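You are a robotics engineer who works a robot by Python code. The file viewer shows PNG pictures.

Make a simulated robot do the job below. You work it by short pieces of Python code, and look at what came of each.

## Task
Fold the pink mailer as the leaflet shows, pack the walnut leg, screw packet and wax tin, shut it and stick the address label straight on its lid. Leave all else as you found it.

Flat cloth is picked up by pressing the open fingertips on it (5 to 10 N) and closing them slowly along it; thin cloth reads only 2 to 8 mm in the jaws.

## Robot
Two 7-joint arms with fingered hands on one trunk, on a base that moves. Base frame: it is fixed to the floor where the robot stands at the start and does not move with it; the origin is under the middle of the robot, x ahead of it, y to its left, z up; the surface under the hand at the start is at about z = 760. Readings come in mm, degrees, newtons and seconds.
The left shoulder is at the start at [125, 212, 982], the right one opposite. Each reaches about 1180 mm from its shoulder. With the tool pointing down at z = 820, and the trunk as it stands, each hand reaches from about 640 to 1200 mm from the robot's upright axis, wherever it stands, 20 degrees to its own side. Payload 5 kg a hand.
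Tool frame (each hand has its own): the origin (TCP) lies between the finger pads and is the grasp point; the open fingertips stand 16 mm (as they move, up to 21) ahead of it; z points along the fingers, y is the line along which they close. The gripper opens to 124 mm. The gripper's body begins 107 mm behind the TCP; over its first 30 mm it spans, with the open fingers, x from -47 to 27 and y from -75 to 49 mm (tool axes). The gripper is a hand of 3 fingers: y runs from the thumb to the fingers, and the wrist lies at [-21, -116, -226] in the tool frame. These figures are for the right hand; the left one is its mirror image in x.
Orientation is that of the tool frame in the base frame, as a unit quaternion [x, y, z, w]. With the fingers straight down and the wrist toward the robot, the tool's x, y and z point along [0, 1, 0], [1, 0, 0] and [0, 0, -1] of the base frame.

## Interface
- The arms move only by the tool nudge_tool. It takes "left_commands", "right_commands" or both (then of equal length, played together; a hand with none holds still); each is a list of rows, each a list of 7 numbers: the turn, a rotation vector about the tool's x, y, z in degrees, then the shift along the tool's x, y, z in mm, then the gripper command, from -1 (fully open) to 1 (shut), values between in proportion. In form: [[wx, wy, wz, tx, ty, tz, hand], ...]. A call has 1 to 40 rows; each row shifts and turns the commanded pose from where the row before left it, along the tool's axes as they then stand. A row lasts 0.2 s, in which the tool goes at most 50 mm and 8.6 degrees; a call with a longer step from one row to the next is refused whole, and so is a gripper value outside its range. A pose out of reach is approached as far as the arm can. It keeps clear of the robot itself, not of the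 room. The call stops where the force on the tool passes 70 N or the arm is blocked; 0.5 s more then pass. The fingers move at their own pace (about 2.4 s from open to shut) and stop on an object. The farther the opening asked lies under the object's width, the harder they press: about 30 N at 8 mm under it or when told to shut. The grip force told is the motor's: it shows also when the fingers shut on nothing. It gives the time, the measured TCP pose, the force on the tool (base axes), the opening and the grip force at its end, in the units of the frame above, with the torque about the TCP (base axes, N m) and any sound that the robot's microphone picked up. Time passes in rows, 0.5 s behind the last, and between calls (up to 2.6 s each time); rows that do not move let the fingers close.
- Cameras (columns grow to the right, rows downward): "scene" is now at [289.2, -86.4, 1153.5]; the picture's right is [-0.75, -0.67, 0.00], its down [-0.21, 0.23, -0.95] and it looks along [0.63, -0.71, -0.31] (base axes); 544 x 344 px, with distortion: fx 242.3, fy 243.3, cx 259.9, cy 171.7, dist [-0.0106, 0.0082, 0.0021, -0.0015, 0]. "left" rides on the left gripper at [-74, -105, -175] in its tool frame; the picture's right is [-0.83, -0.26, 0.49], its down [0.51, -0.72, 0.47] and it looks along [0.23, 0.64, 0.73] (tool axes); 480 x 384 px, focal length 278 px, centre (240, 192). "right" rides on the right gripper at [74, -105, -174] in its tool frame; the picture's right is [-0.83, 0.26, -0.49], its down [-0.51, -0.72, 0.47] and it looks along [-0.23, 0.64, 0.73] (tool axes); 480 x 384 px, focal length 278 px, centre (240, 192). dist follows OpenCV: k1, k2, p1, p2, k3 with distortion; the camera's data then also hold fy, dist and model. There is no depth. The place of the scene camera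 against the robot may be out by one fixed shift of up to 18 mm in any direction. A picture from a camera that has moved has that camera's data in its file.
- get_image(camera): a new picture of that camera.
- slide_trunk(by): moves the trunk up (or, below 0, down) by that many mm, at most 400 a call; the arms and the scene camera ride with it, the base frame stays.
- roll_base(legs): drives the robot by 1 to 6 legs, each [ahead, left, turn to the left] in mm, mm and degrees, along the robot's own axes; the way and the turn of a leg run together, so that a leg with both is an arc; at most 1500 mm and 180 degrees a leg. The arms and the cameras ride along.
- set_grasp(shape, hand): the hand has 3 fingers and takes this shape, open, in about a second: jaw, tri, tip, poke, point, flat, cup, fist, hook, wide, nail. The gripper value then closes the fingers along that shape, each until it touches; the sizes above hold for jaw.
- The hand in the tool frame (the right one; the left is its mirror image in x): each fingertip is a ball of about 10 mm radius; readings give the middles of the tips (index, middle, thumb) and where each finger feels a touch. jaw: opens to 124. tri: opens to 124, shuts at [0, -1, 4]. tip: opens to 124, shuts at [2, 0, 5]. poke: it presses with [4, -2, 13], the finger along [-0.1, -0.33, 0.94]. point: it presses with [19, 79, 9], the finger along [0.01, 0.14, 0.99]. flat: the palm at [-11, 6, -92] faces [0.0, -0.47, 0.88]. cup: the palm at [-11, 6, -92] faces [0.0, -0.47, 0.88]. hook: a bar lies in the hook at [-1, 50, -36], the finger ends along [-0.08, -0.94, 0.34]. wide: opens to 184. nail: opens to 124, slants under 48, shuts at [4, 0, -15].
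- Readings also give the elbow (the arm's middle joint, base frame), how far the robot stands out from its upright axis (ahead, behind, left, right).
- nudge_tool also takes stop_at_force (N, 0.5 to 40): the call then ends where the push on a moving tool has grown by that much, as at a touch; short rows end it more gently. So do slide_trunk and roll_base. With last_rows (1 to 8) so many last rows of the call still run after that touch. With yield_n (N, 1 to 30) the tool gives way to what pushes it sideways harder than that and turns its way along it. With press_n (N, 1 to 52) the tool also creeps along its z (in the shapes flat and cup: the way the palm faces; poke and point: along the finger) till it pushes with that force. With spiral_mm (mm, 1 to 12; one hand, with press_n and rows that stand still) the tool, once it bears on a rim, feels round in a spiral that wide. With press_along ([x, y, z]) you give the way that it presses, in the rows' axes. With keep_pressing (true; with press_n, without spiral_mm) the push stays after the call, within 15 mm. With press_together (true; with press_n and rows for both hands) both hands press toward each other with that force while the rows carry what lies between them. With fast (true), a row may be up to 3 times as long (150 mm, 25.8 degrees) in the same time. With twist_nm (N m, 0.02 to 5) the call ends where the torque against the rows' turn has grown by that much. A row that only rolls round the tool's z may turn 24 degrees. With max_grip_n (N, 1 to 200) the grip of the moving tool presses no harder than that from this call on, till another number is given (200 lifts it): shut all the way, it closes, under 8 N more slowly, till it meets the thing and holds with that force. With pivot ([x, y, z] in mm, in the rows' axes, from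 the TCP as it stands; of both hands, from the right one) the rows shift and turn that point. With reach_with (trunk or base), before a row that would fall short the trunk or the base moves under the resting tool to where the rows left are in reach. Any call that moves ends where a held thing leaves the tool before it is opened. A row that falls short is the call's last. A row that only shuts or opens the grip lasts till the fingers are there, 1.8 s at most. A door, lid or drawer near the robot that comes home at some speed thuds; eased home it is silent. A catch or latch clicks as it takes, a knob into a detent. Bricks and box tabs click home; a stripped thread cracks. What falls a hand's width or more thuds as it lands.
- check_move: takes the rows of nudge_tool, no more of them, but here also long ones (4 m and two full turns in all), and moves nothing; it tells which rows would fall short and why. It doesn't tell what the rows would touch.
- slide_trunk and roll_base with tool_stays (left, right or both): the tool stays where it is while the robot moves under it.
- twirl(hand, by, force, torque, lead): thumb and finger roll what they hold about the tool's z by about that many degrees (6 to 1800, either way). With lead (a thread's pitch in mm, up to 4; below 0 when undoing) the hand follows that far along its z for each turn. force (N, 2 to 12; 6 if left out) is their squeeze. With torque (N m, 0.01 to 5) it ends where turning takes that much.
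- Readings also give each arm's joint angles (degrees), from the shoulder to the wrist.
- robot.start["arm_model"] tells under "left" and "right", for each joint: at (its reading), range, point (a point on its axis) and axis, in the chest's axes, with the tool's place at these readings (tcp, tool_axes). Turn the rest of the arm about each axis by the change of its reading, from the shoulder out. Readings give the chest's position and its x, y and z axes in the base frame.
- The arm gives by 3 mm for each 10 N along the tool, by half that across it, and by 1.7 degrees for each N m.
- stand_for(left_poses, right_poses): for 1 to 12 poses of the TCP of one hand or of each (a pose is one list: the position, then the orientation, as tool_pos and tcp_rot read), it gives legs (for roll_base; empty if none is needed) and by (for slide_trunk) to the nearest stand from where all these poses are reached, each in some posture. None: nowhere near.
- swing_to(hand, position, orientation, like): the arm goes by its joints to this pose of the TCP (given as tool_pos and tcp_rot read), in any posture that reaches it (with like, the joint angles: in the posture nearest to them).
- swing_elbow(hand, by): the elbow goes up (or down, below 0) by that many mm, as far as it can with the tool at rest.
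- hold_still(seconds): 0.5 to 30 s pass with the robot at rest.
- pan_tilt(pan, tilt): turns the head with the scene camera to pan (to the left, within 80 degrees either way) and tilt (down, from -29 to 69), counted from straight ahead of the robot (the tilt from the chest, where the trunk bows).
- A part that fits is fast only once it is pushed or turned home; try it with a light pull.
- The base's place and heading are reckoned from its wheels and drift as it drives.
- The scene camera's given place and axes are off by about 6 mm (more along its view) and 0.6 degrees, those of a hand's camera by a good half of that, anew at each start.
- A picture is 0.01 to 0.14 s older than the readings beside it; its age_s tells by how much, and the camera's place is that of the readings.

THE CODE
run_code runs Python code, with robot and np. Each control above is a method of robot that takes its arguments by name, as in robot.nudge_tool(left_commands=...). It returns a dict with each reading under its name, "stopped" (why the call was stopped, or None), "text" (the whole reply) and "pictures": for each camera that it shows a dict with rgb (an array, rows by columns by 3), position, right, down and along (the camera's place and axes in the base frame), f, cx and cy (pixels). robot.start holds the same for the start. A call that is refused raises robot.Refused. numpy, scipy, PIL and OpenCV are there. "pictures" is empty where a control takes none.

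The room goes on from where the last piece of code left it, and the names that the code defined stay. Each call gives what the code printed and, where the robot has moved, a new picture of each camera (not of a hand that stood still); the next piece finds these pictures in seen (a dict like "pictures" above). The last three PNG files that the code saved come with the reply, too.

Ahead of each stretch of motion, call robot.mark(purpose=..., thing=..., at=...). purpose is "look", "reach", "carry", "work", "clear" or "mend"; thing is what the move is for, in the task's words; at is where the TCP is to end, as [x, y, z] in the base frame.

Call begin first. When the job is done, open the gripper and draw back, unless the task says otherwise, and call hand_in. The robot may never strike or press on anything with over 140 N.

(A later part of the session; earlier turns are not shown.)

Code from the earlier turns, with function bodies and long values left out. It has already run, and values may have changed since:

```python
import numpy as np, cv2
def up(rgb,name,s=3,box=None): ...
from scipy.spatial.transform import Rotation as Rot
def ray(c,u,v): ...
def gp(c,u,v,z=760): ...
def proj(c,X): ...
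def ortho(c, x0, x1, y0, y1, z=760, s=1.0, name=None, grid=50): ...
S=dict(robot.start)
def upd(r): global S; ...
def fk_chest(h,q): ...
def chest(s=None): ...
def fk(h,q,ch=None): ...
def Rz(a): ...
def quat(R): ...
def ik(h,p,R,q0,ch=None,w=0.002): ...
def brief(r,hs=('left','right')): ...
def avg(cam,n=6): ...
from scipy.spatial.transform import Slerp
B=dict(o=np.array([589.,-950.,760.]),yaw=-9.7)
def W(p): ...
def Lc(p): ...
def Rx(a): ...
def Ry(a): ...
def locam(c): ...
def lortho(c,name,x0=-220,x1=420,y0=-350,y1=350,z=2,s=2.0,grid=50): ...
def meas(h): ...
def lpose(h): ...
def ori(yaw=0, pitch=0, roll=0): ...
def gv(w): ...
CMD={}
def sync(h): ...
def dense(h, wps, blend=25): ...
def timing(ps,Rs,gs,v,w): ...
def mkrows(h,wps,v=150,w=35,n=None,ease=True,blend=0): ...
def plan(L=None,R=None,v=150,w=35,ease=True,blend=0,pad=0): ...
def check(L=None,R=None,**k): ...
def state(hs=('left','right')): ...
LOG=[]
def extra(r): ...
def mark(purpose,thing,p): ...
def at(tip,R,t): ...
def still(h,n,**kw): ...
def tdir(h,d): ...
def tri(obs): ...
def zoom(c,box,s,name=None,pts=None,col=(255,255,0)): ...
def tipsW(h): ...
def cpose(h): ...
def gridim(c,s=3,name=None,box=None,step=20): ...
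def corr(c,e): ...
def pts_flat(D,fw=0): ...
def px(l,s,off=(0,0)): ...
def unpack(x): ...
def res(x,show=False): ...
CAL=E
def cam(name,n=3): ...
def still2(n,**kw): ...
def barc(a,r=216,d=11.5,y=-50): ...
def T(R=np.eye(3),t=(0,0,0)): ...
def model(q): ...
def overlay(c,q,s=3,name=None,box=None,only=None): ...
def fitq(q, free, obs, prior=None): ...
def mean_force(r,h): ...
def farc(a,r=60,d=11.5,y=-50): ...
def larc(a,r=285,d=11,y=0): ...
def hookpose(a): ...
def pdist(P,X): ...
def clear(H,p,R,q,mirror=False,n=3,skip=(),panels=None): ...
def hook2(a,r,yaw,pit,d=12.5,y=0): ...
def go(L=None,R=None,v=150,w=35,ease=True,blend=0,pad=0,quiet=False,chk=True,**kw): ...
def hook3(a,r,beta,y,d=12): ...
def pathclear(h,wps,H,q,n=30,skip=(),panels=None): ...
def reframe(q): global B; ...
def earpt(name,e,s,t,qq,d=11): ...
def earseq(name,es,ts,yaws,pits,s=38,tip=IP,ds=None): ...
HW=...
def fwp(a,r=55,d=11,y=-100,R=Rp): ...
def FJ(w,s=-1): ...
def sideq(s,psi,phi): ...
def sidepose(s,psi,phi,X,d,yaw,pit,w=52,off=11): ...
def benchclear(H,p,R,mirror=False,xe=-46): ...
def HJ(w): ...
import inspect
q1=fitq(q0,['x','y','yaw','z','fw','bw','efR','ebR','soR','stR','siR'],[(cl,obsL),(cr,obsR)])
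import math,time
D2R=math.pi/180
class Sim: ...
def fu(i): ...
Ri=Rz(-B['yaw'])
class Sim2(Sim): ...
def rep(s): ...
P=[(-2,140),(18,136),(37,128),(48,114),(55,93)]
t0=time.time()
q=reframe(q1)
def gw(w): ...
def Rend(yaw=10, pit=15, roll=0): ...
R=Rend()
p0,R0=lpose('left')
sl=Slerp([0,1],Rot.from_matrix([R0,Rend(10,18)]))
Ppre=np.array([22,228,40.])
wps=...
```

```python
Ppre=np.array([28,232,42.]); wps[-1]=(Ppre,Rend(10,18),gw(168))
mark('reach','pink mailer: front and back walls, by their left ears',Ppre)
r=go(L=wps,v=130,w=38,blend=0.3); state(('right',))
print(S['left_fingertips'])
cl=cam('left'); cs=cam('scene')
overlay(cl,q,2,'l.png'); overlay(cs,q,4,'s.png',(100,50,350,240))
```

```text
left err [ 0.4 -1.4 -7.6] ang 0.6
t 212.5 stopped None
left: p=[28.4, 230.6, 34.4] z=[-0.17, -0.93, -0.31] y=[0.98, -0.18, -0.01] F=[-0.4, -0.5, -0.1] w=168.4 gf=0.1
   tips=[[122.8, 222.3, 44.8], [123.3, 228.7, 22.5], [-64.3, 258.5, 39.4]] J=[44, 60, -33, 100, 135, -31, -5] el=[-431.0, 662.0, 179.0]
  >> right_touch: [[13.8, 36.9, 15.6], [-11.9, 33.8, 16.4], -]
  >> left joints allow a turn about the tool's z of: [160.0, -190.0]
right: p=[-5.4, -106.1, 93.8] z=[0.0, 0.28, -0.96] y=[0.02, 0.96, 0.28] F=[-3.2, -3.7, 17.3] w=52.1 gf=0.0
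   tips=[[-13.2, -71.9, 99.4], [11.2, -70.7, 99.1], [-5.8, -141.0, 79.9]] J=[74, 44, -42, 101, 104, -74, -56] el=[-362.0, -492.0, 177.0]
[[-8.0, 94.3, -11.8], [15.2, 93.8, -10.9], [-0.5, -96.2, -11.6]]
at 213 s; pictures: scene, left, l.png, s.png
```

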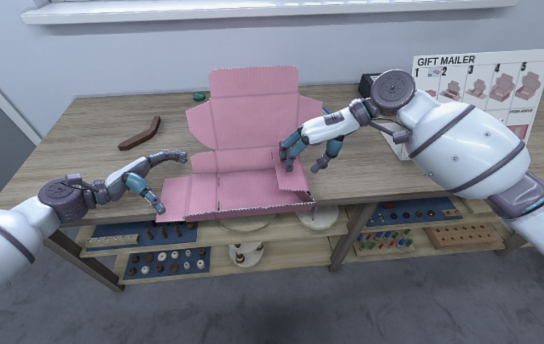

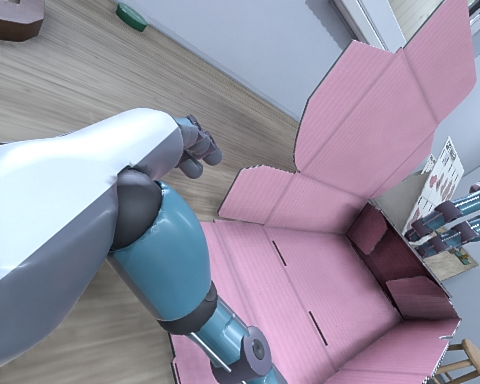

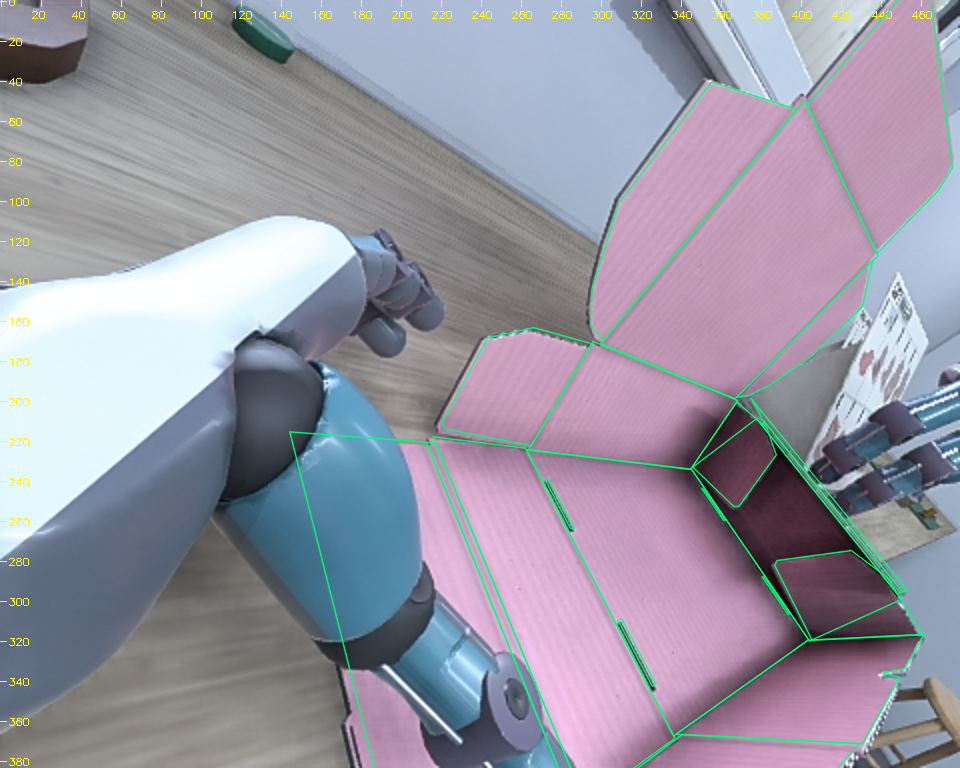

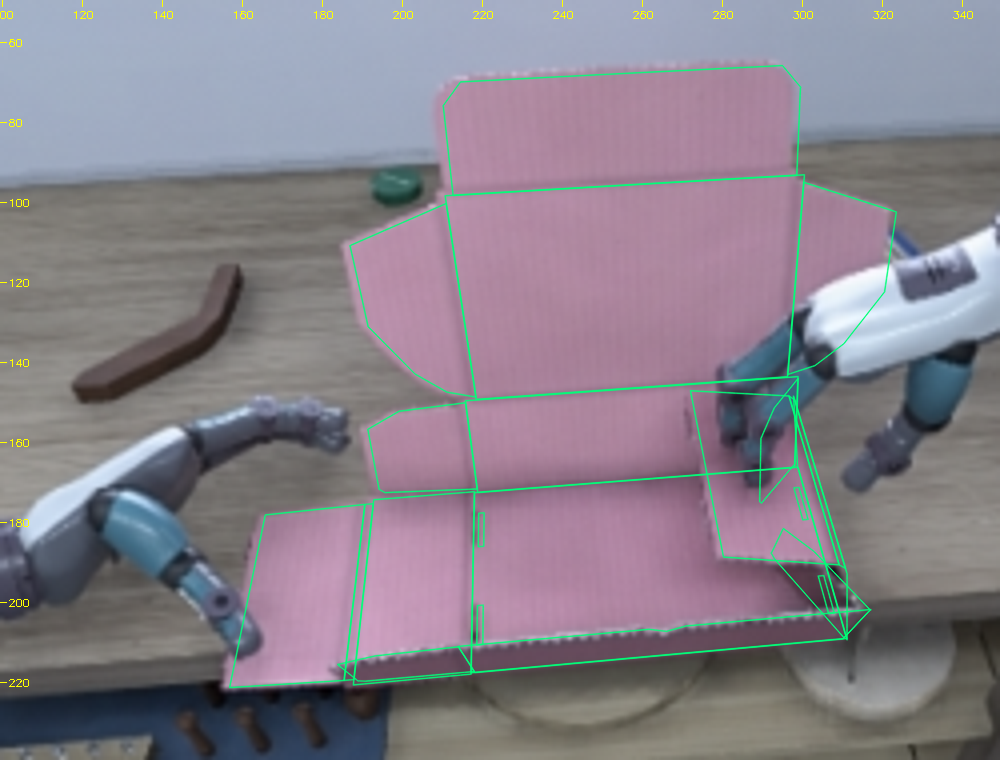

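```python
sync('left')
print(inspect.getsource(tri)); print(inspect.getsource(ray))
p,R=lpose('left')
gridim(cs,10,'s.png',(110,140,200,220))
for nm,(a,b) in dict(tk=((257,349),(154.7,199.6)),tj=((212,296),(147.5,187.5)),ik=((193,122),(175.5,151)),it=((213,156),(183,155))).items():
    X=tri([(cl,a),(cs,b)]); print(nm,X)
```

```text
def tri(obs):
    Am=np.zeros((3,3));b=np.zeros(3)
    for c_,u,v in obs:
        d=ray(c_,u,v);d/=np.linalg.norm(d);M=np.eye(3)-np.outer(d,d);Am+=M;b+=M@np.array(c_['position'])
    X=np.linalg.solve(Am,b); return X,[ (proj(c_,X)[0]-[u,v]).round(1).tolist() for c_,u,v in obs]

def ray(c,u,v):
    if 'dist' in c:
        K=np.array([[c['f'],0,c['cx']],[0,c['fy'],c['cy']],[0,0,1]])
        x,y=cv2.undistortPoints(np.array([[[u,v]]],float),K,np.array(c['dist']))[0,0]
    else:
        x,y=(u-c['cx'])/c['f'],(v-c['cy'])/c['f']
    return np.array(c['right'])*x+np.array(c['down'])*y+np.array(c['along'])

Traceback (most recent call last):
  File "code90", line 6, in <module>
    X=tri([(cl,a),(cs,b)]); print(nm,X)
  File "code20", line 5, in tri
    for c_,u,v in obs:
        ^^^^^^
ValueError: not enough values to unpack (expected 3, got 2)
at 213 s; pictures: s.png
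```

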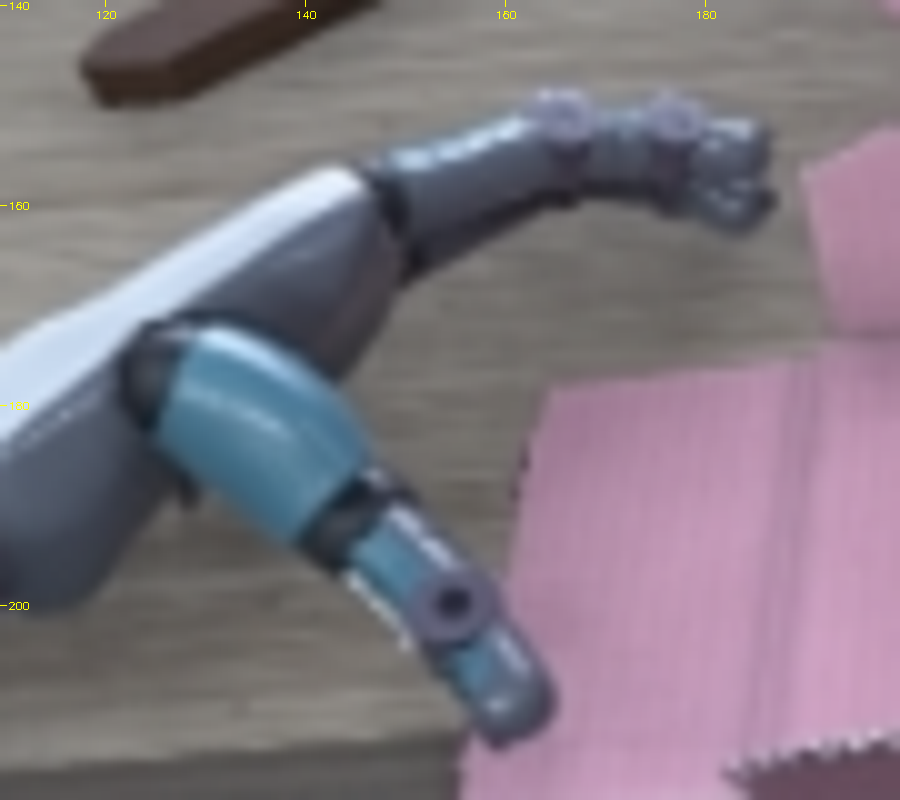

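```python
def toolpt(c,u,v,x0,h='left'):
    p,R=meas(h); d=ray(c,u,v); o=np.array(c['position']); t=(x0-R[:,0]@(o-p))/(R[:,0]@d); return (R.T@(o+t*d-p)).round(1)
X,e=tri([(cl,257,349),(cs,154.8,199.7)]); p,R=meas('left'); print((R.T@(X-p)).round(1),e)
for nm,(u,v,x0) in dict(tt=(159.7,209,0),tk=(154.8,199.7,-12),tj=(145,191,0),tb=(127,177,0),it=(183,155,-8),idip=(177,151,-17),ipip=(165.5,151,-18),imcp=(148,160,-8)).items(): print(nm,toolpt(cs,u,v,x0))
```

```text
[ -9.2 -80.7 -34.7] [[0.4, -2.4], [-0.2, 0.4]]
tt [ -0.  -96.5 -16.7]
tk [-12.  -81.1 -34.2]
tj [ -0.  -55.8 -68.1]
tb [   0.   -27.3 -124.8]
it [ -8.   91.8 -14. ]
idip [-17.   92.7 -32.7]
ipip [-18.   79.8 -62. ]
imcp [ -8.   39.1 -96.3]
at 213 s; pictures: none, as the robot has not moved
```

```python
def endpose(fx,fy,fz,yaw,pit,w=168):
    R=Rend(yaw,pit); zt=np.interp(w,[124,150,168,184],[3,-4,-11.5,-19.5]); return (at([fx,fy,fz],R,np.array([-8,w/2+10.2,zt])),R,gw(w))
def thumbof(wp,w=168):
    zt=np.interp(w,[124,150,168,184],[3,-4,-11.5,-19.5]); return (wp[0]+wp[1]@np.array([0,-w/2-12,zt])).round(0)
wps=[endpose(120,181,49,10,17),endpose(79,178,49,10,17),endpose(82,166,51,2,16)]
for w_ in wps: print(w_[0].round(),thumbof(w_))
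mark('reach','pink mailer: front and back walls, by their left ears',wps[-1][0])
r=go(L=wps,v=60,w=25,blend=0.15,pad=2); state(('right',))
cl=cam('left'); cs=cam('scene')
overlay(cl,q,2,'l.png'); overlay(cs,q,4,'s.png',(120,50,350,240))
```

```text
[ 26. 189.  38.] [-67. 216.  41.]
[-15. 186.  38.] [-108.  213.   41.]
[-12. 160.  40.] [-108.  175.   43.]
left err [-2.   3.9  1.1] ang 0.5
t 215.6 stopped None
left: p=[-14.5, 164.4, 41.2] z=[-0.04, -0.96, -0.27] y=[1.0, -0.04, -0.01] F=[-0.7, 6.5, 0.3] w=169.3 gf=0.1
   tips=[[77.8, 168.3, 52.8], [79.8, 175.1, 29.1], [-109.8, 180.2, 46.3]] J=[42, 62, -39, 113, 130, -10, 2] el=[-446.0, 672.0, 185.0]
  >> left_mean force: [0.63, 5.25, 0.91]
  >> left_touch: [[-12.3, 85.2, -9.9], -, [-3.0, -73.5, -22.1]]
  >> right_mean force: [-1.22, -1.97, 13.2]
  >> right_touch: [[12.6, 38.7, 15.8], [-10.2, 31.1, 14.9], -]
  >> left joints allow a turn about the tool's z of: [190.0, 0.0]
right: p=[-4.9, -105.4, 92.1] z=[0.0, 0.28, -0.96] y=[0.02, 0.96, 0.28] F=[-1.5, -1.9, 13.6] w=52.6 gf=0.1
   tips=[[-12.1, -69.3, 97.8], [12.0, -72.0, 97.7], [-5.5, -140.4, 78.5]] J=[74, 44, -42, 101, 103, -74, -56] el=[-363.0, -490.0, 181.0]
at 216 s; pictures: scene, left, l.png, s.png
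```

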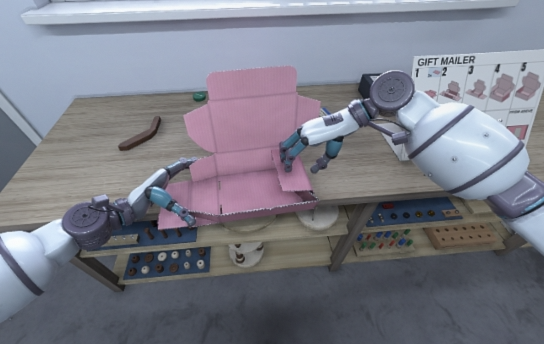

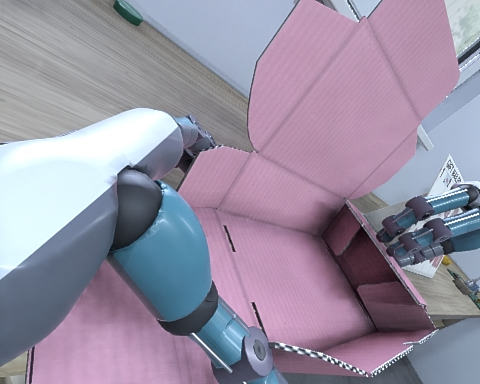

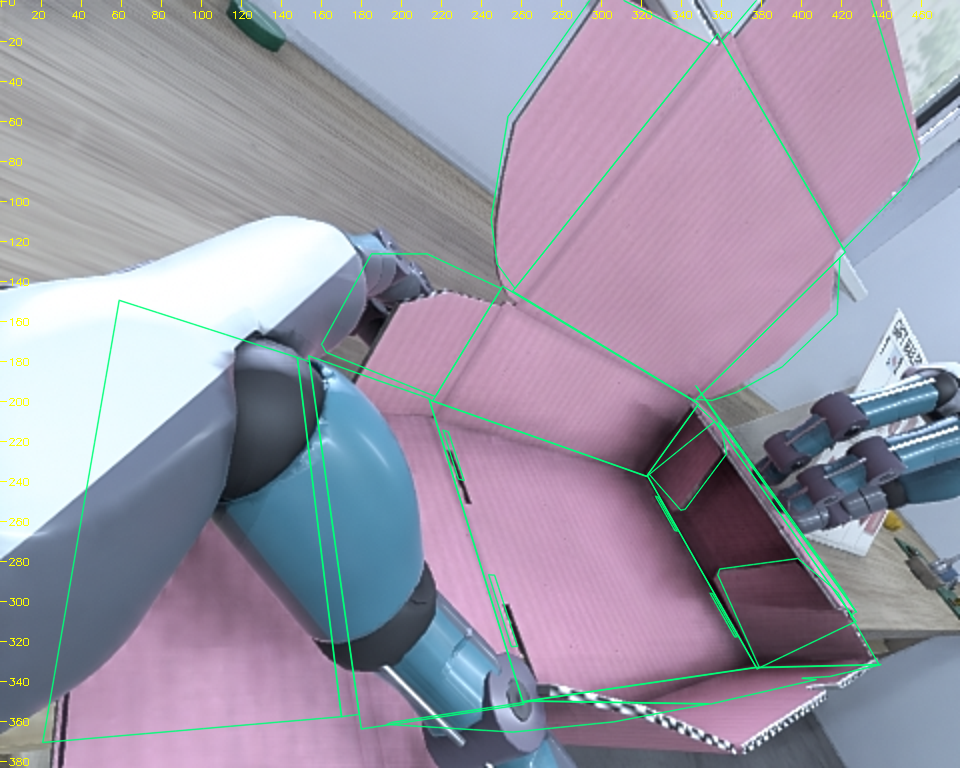

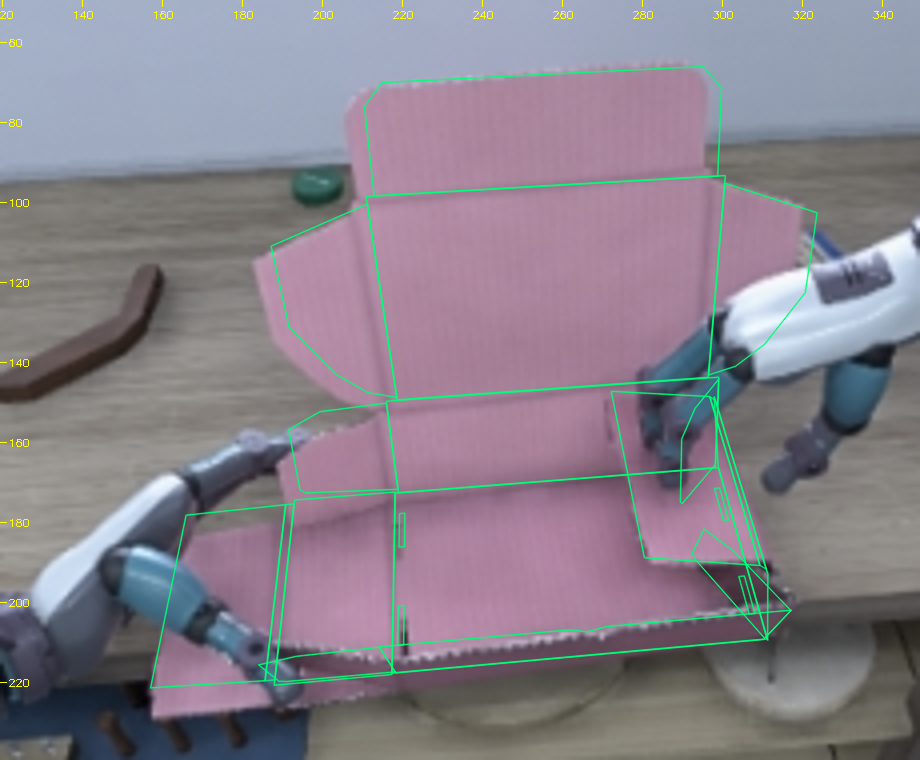

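```python
gridim(cl,3,'l.png',(160,100,460,384)); gridim(cs,6,'s.png',(150,130,330,235))
```

```text
at 216 s; pictures: l.png, s.png
```

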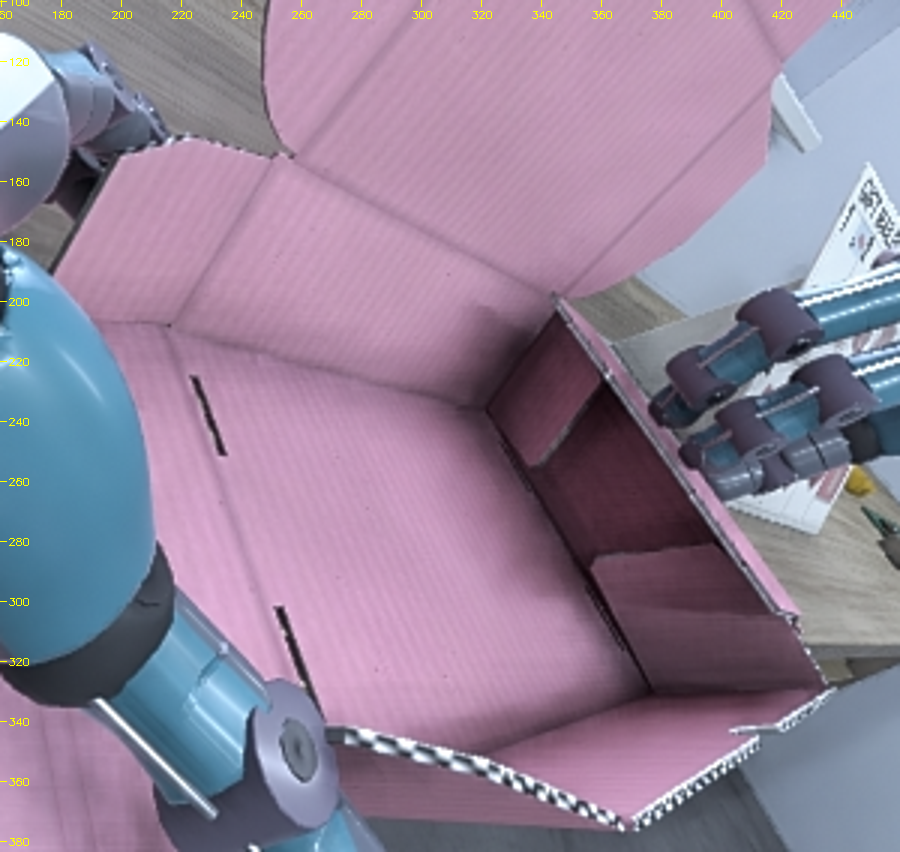

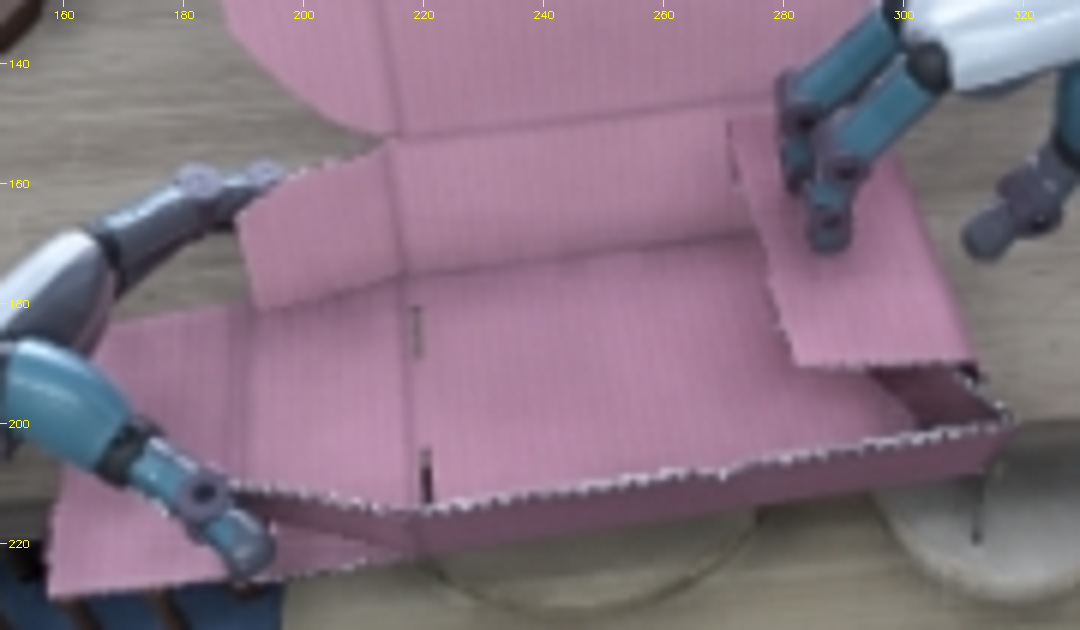

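```python
obsL={('base',2):(216,208),('base',1):(322,236),('base',0):(377,331),('ebL',3):(199,152),('ebL',4):(222,146),('ebL',5):(250,152),('fw',2):(369,375),('fw',6):(437,330),('efL',4):(322,354),('efR',2):(357,286),('efR',3):(399,281),('ebR',2):(339,255),('siR',2):(344,198),('siR',3):(421,305),('lid',3):(421,121)}
obsS={('base',2):(216.5,175.3),('ebL',3):(189,165.5),('ebL',1):(193,181),('fw',2):(218,215),('fw',6):(317.5,199.5),('siL',3):(165,184),('siL',2):None,('siR',3):(282,190),('siR',2):(271,149.5)}
obsS.pop(('siL',2)); obsS.pop(('siL',3))
q1=fitq(dict(q,ebL=20,efL=20),['x','y','yaw','fw','bw','lid','efR','ebR','efL','ebL','soR','stR','siR'],[(cl,obsL),(cs,obsS)],prior=dict(soR=5,stR=8,siR=8))
overlay(cl,q1,2,'l.png'); overlay(cs,q1,4,'s.png',(120,50,350,240))
```

```text
res [-3.5 -0.1 -1.1  0.4  0.5  0.8 -0.1 -0.4  1.6 -1.7  1.  -1.1  1.9 -0.5
  2.4 -0.6  0.1 -0.   1.5  0.4 -0.8 -0.2 -0.3  0.5  0.  -1.7 -0.6 -2.8
 -0.4  0.9 -0.6  1.2 -0.7  1.2  0.5  1.2 -1.8  0.9  1.3  1.4  0.7  1.4
 -0.2  0.4]
{'bw': 72.8, 'lid': 6.7, 'fw': 70.9, 'x': -6.8, 'yaw': 3.7, 'y': 1.9, 'ebR': 125.2, 'ebL': 18.1, 'efR': 126.4, 'soR': 96.3, 'stR': 42.1, 'siR': 35.2, 'z': 0, 'efL': 21.3}
at 216 s; pictures: l.png, s.png
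```

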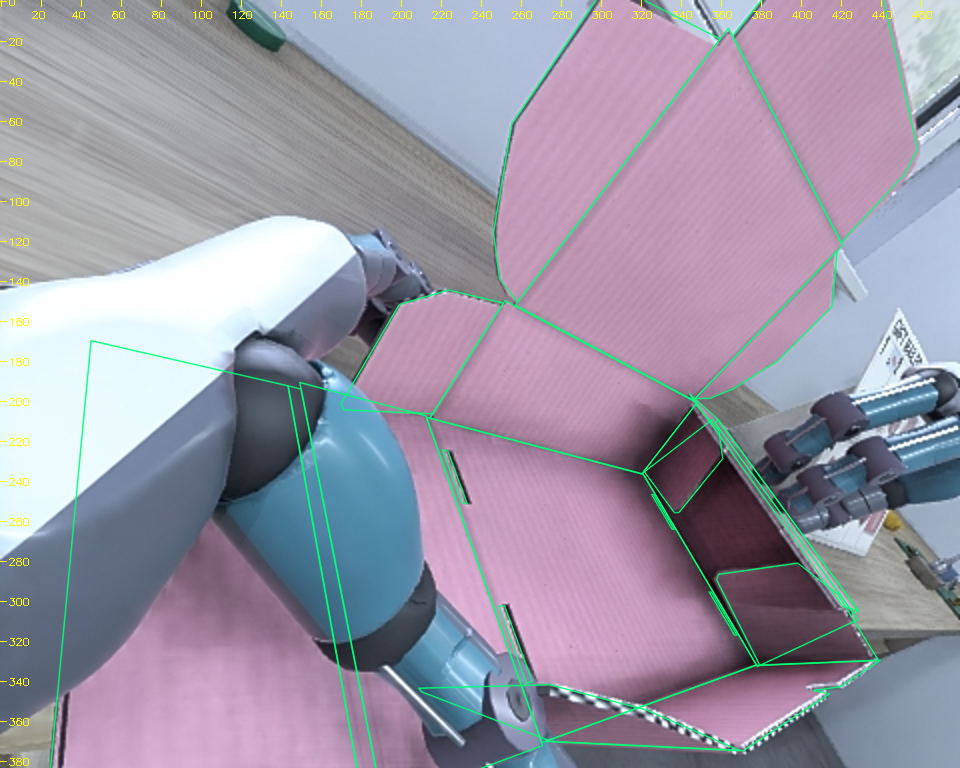

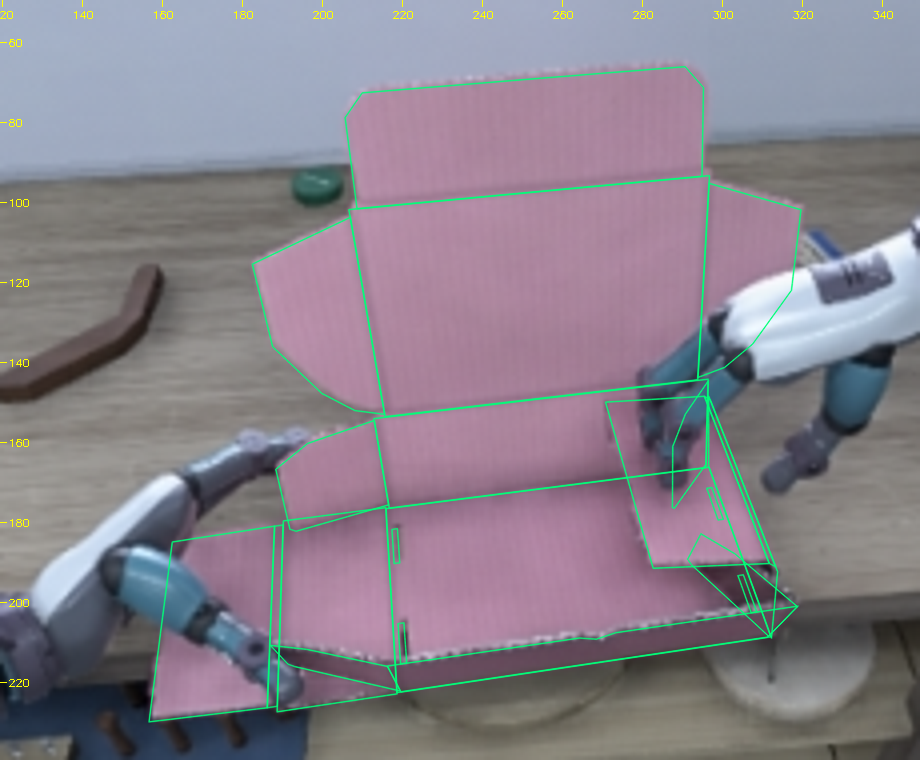

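```python
q=reframe(q1); print(B); sync('left'); state()
def zt(w): return np.interp(w,[124,150,168,184],[3,-4,-11.5,-19.5])
def squeeze(y,z,w,x=0,yaw=2,pit=15,roll=-3):
    R=Rend(yaw,pit,roll); return (at([x,y,z],R,np.array([-4,-0.9,zt(w)])),R,gw(w))
wp=squeeze(176,54,142,yaw=3)
mark('work','pink mailer: squeeze front and back walls upright',squeeze(146,58,134)[0])
r=go(L=[wp],v=30,w=15,pad=3)
print(S['left_fingertips'])
```

```text
{'o': array([ 437.37328421, -930.20637092,  760.3       ]), 'yaw': -0.5}
left: p=[2.8, 162.6, 41.2] z=[-0.1, -0.96, -0.27] y=[0.99, -0.11, -0.01] F=[-0.3, 6.5, 0.3] w=169.3 gf=0.1
   tips=[[95.2, 160.6, 52.8], [97.6, 167.2, 29.1], [-91.3, 184.6, 46.3]] J=[42, 62, -39, 113, 130, -10, 2] el=[-395.0, 697.0, 186.0]
right: p=[-5.0, -107.2, 92.1] z=[0.02, 0.28, -0.96] y=[0.09, 0.96, 0.28] F=[-1.6, -1.8, 13.6] w=52.6 gf=0.1
   tips=[[-9.8, -70.7, 97.8], [14.0, -74.9, 97.7], [-7.9, -142.1, 78.5]] J=[74, 44, -42, 101, 103, -74, -56] el=[-388.0, -468.0, 181.0]
left err [ 1.2 -4.1 -0.4] ang 0.7
t 217.5 stopped None
left: p=[1.8, 171.1, 49.2] z=[-0.04, -0.96, -0.26] y=[1.0, -0.03, -0.04] F=[0.1, 1.5, -0.8] w=167.5 gf=4.8
   tips=[[93.7, 175.6, 56.6], [93.3, 181.6, 33.6], [-88.2, 182.6, 54.1]] J=[43, 65, -42, 116, 130, -3, 6] el=[-397.0, 711.0, 212.0]
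  >> left_mean force: [-0.5, 0.68, -0.58]
  >> left_touch: [[-12.2, 83.2, -8.4], -, [-2.9, -74.6, -17.8]]
  >> right_mean force: [-1.47, -3.93, 12.9]
  >> right_touch: [[14.1, 35.9, 16.6], [-10.7, 32.9, 15.3], -]
  >> left joints allow a turn about the tool's z of: [190.0, 0.0]
[[-9.0, 91.3, -9.8], [14.8, 91.7, -9.6], [1.3, -90.5, -8.8]]
at 218 s; pictures: scene, left
```

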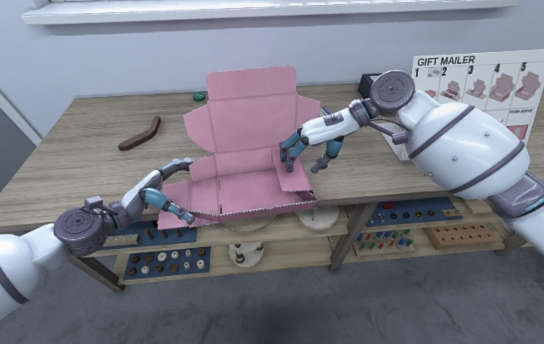

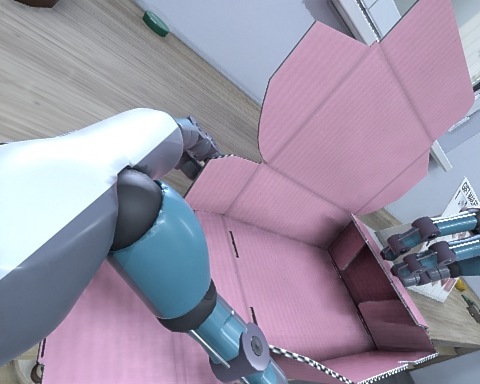

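```python
r=still('left',4,max_grip_n=40); print(S['left_fingertips'])
```

```text
t 218.8 stopped None
left: p=[1.7, 171.4, 49.4] z=[-0.04, -0.96, -0.26] y=[1.0, -0.03, -0.04] F=[-0.1, 0.2, 0.9] w=155.6 gf=15.1
   tips=[[85.2, 171.8, 56.2], [86.2, 178.2, 33.0], [-78.9, 177.6, 54.2]] J=[43, 65, -42, 116, 130, -3, 6] el=[-397.0, 711.0, 212.0]
  >> left_mean force: [-0.17, 0.59, 0.32]
  >> left_touch: [[-11.7, 76.2, -1.7], -, [-4.2, -72.1, -1.6]]
  >> right_mean force: [-1.72, -5.53, 13.32]
  >> right_touch: [-, [-10.2, 33.7, 16.1], -]
  >> left joints allow a turn about the tool's z of: [190.0, 0.0]
[[-9.2, 83.1, -5.4], [14.8, 84.9, -5.5], [-0.3, -80.9, -4.1]]
at 219 s; pictures: scene, left
```

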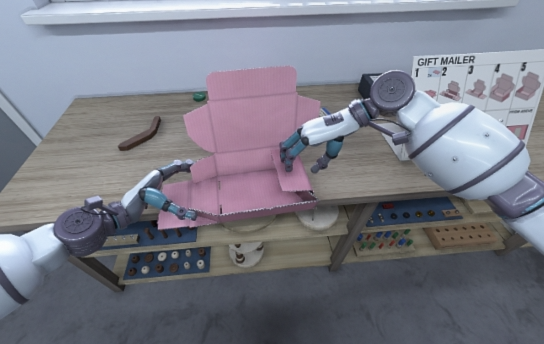

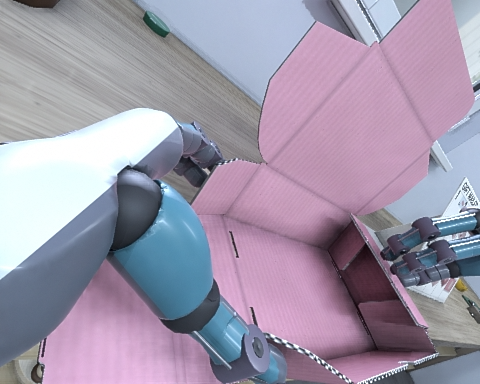

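```python
def th(f,pit,w=52):
    # thumb (u,z) from finger (u,z)
    D=w+20.5; return (f[0]-D*math.cos(pit*D2R),f[1]-D*math.sin(pit*D2R))
def trial(path,mu=0.6,ki=0.007,ah=88):
    s=Sim2(mu,0.3,ki,ko=0.0045); s.x=np.array([71,124,97,41,35,0,0.]); s.p=[49,14,12]; s.f=(53,99.)
    s.run([((46,112),None)],pr=False); print(' lifted',rep(s))
    s.a0=ah; s.run([((45,114),None)],pr=False); print(' held',rep(s))
    for f,pit,w in path:
        s.run([(f,th(f,pit,w))],pr=False); print(' ',f,pit,w,rep(s),'Nt %.1f'%s.N[-1], 'th',np.round(s.t))
    return s
path=[((50,103),24,52),((54,90),16,52),((58,73),4,52),((56,55),-4,48),((46,40),-4,38),((32,32),-2,24),((18,30),0,10)]
t0=time.time(); trial(path); trial(path,ah=80); print(time.time()-t0)
```

```text
lifted [ 68. 103.  91.  34.  31.] F=[-1.8  2.1] N=1
 held [84. 90. 91. 33. 29.] F=[-1.6  1.7] N=0
  (50, 103) 24 52 [87. 89. 90. 40. 36.] F=[-0.2  3.6] N=0 Nt 0.0 th [-16.  74.]
  (54, 90) 16 52 [87. 89. 89. 49. 42.] F=[0.2 4.1] N=0 Nt 0.0 th [-16.  70.]
  (58, 73) 4 52 [87. 90. 91. 58. 50.] F=[0.1 4.3] N=0 Nt 0.0 th [-14.  68.]
  (56, 55) -4 48 [87. 89. 90. 67. 59.] F=[0.6 4.4] N=0 Nt 0.8 th [-12.  60.]
  (46, 40) -4 38 [87. 89. 89. 75. 69.] F=[-0.5  4.9] N=0 Nt 3.6 th [-12.  44.]
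  (32, 32) -2 24 [88. 87. 87. 80. 81.] F=[-5.4  3.7] N=0 Nt 11.5 th [-12.  34.]
  (18, 30) 0 10 [88. 87. 87. 85. 92.] F=[-4.1  1.4] N=2 Nt 11.6 th [-12.  30.]
 lifted [ 68. 103.  91.  34.  31.] F=[-1.8  2.1] N=1
 held [78. 93. 91. 33. 29.] F=[-1.5  1.8] N=0
  (50, 103) 24 52 [79. 92. 90. 40. 36.] F=[-0.6  3.4] N=0 Nt 0.0 th [-16.  74.]
  (54, 90) 16 52 [79. 92. 89. 48. 43.] F=[-0.2  4.1] N=1 Nt 0.0 th [-16.  70.]
  (58, 73) 4 52 [80. 93. 90. 53. 56.] F=[0.1 4.6] N=4 Nt 0.0 th [-14.  68.]
  (56, 55) -4 48 [80. 92. 90. 55. 71.] F=[0.  5.3] N=9 Nt 1.7 th [-12.  60.]
  (46, 40) -4 38 [80. 91. 89. 58. 87.] F=[-1.4  6.1] N=15 Nt 4.9 th [-12.  44.]
  (32, 32) -2 24 [ 80.  89.  87.  60. 101.] F=[-3.5  3.8] N=21 Nt 11.0 th [-12.  34.]
  (18, 30) 0 10 [ 81.  90.  88.  62. 115.] F=[0.5 0.5] N=30 Nt 8.9 th [-12.  30.]
6.402566432952881
at 219 s; pictures: none, as the robot has not moved
```

```python
def rollpose(s,u,z,pit,w=52,X=0):
    R=ori(-s*90,pit); return (at([X,s*(125.5-u),z],R,FJ(w,s)),R,gv(w))
wl=squeeze(147,58,142,yaw=3); wr=rollpose(-1,45,114,26)
r=go(L=[wl],R=[wr],v=25,w=15,pad=2)
print(S['left_fingertips'])
cl=cam('left'); cs=cam('scene')
qq=dict(q,fw=84,bw=84,efR=92,ebR=92,efL=40,ebL=40,**sideq(-1,91,62))
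overlay(cl,qq,2,'l.png'); overlay(cs,qq,4,'s.png',(120,50,350,240))
```

```text
left err [-0.8  0.9  0.3] ang 0.4
right err [ 2.3 -0.8 -3.2] ang 1.3
t 222.8 stopped None
left: p=[-0.2, 147.1, 53.9] z=[-0.04, -0.96, -0.26] y=[1.0, -0.03, -0.05] F=[0.7, 0.9, -0.3] w=136.7 gf=0.4
   tips=[[78.9, 142.5, 57.4], [77.2, 148.2, 35.5], [-78.7, 150.6, 57.4]] J=[53, 66, -54, 117, 130, 1, 9] el=[-368.0, 706.0, 225.0]
right: p=[-1.2, -116.0, 99.1] z=[-0.01, 0.43, -0.9] y=[0.02, 0.9, 0.43] F=[0.0, -1.3, 0.5] w=53.2 gf=0.0
   tips=[[-9.1, -81.5, 110.5], [15.7, -82.6, 109.3], [-1.5, -148.4, 80.1]] J=[72, 43, -38, 96, 113, -77, -65] el=[-393.0, -465.0, 164.0]
  >> left_mean force: [0.3, 1.19, -0.86]
  >> left_touch: [[-11.7, 72.6, 3.1], -, [-3.5, -71.1, 3.7]]
  >> right_mean force: [-0.45, -1.07, 1.08]
  >> right_touch: [-, [-13.6, 32.6, 16.2], [0.4, -31.2, 12.6]]
  >> left joints allow a turn about the tool's z of: [200.0, 0.0]
  >> right joints allow a turn about the tool's z of: [210.0, -120.0]
[[-7.8, 78.9, 0.0], [14.9, 78.1, 0.4], [0.7, -78.7, -0.8]]
at 223 s; pictures: scene, right, left, l.png, s.png
```

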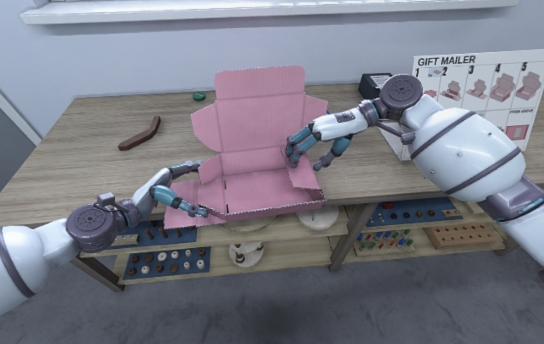

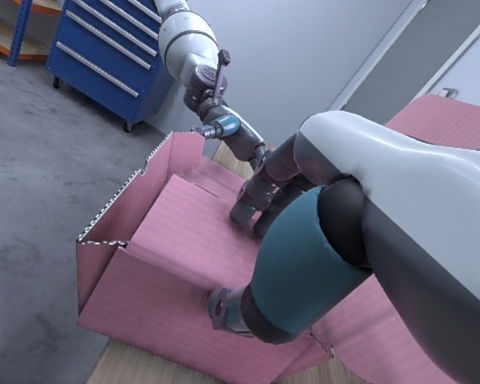

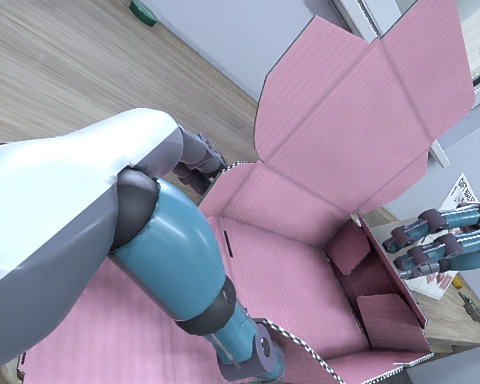

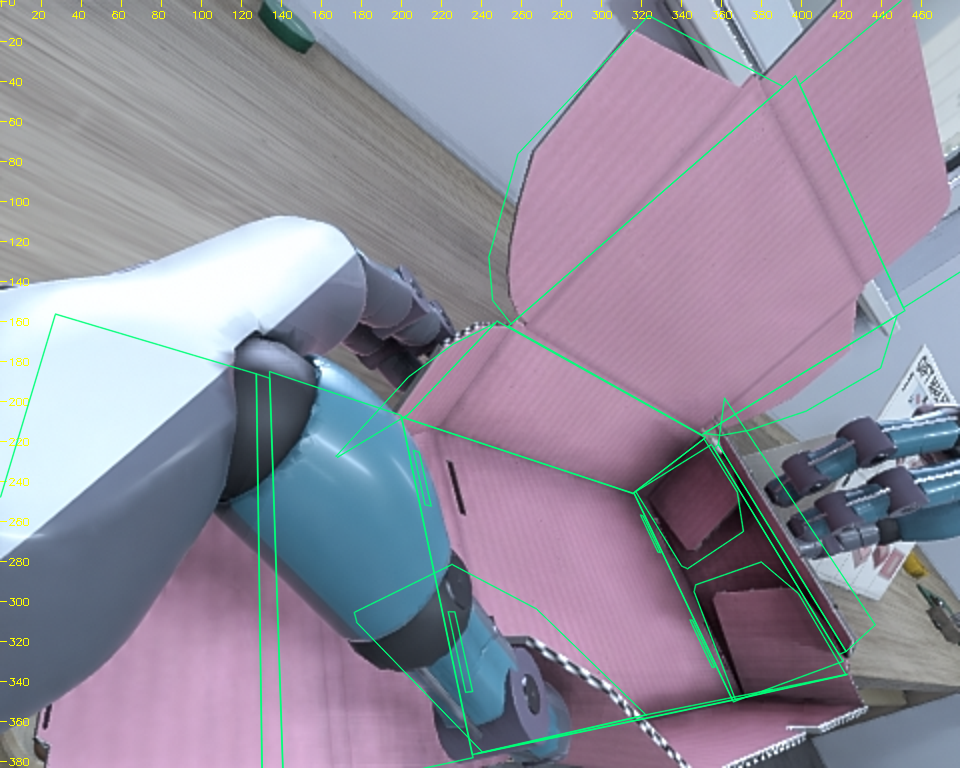

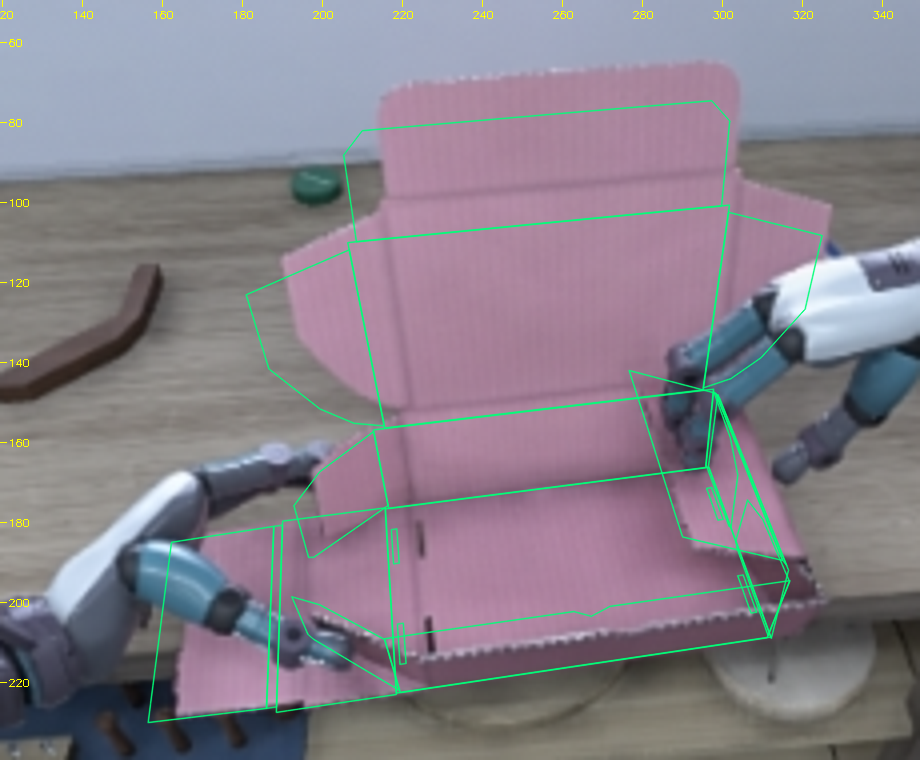

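```python
cr=cam('right')
gridim(cl,3,'l.png',(170,130,470,384)); gridim(cs,6,'s.png',(160,130,340,235)); gridim(cr,3,'r.png',(60,100,380,384))
```

```text
at 223 s; pictures: l.png, s.png, r.png
```

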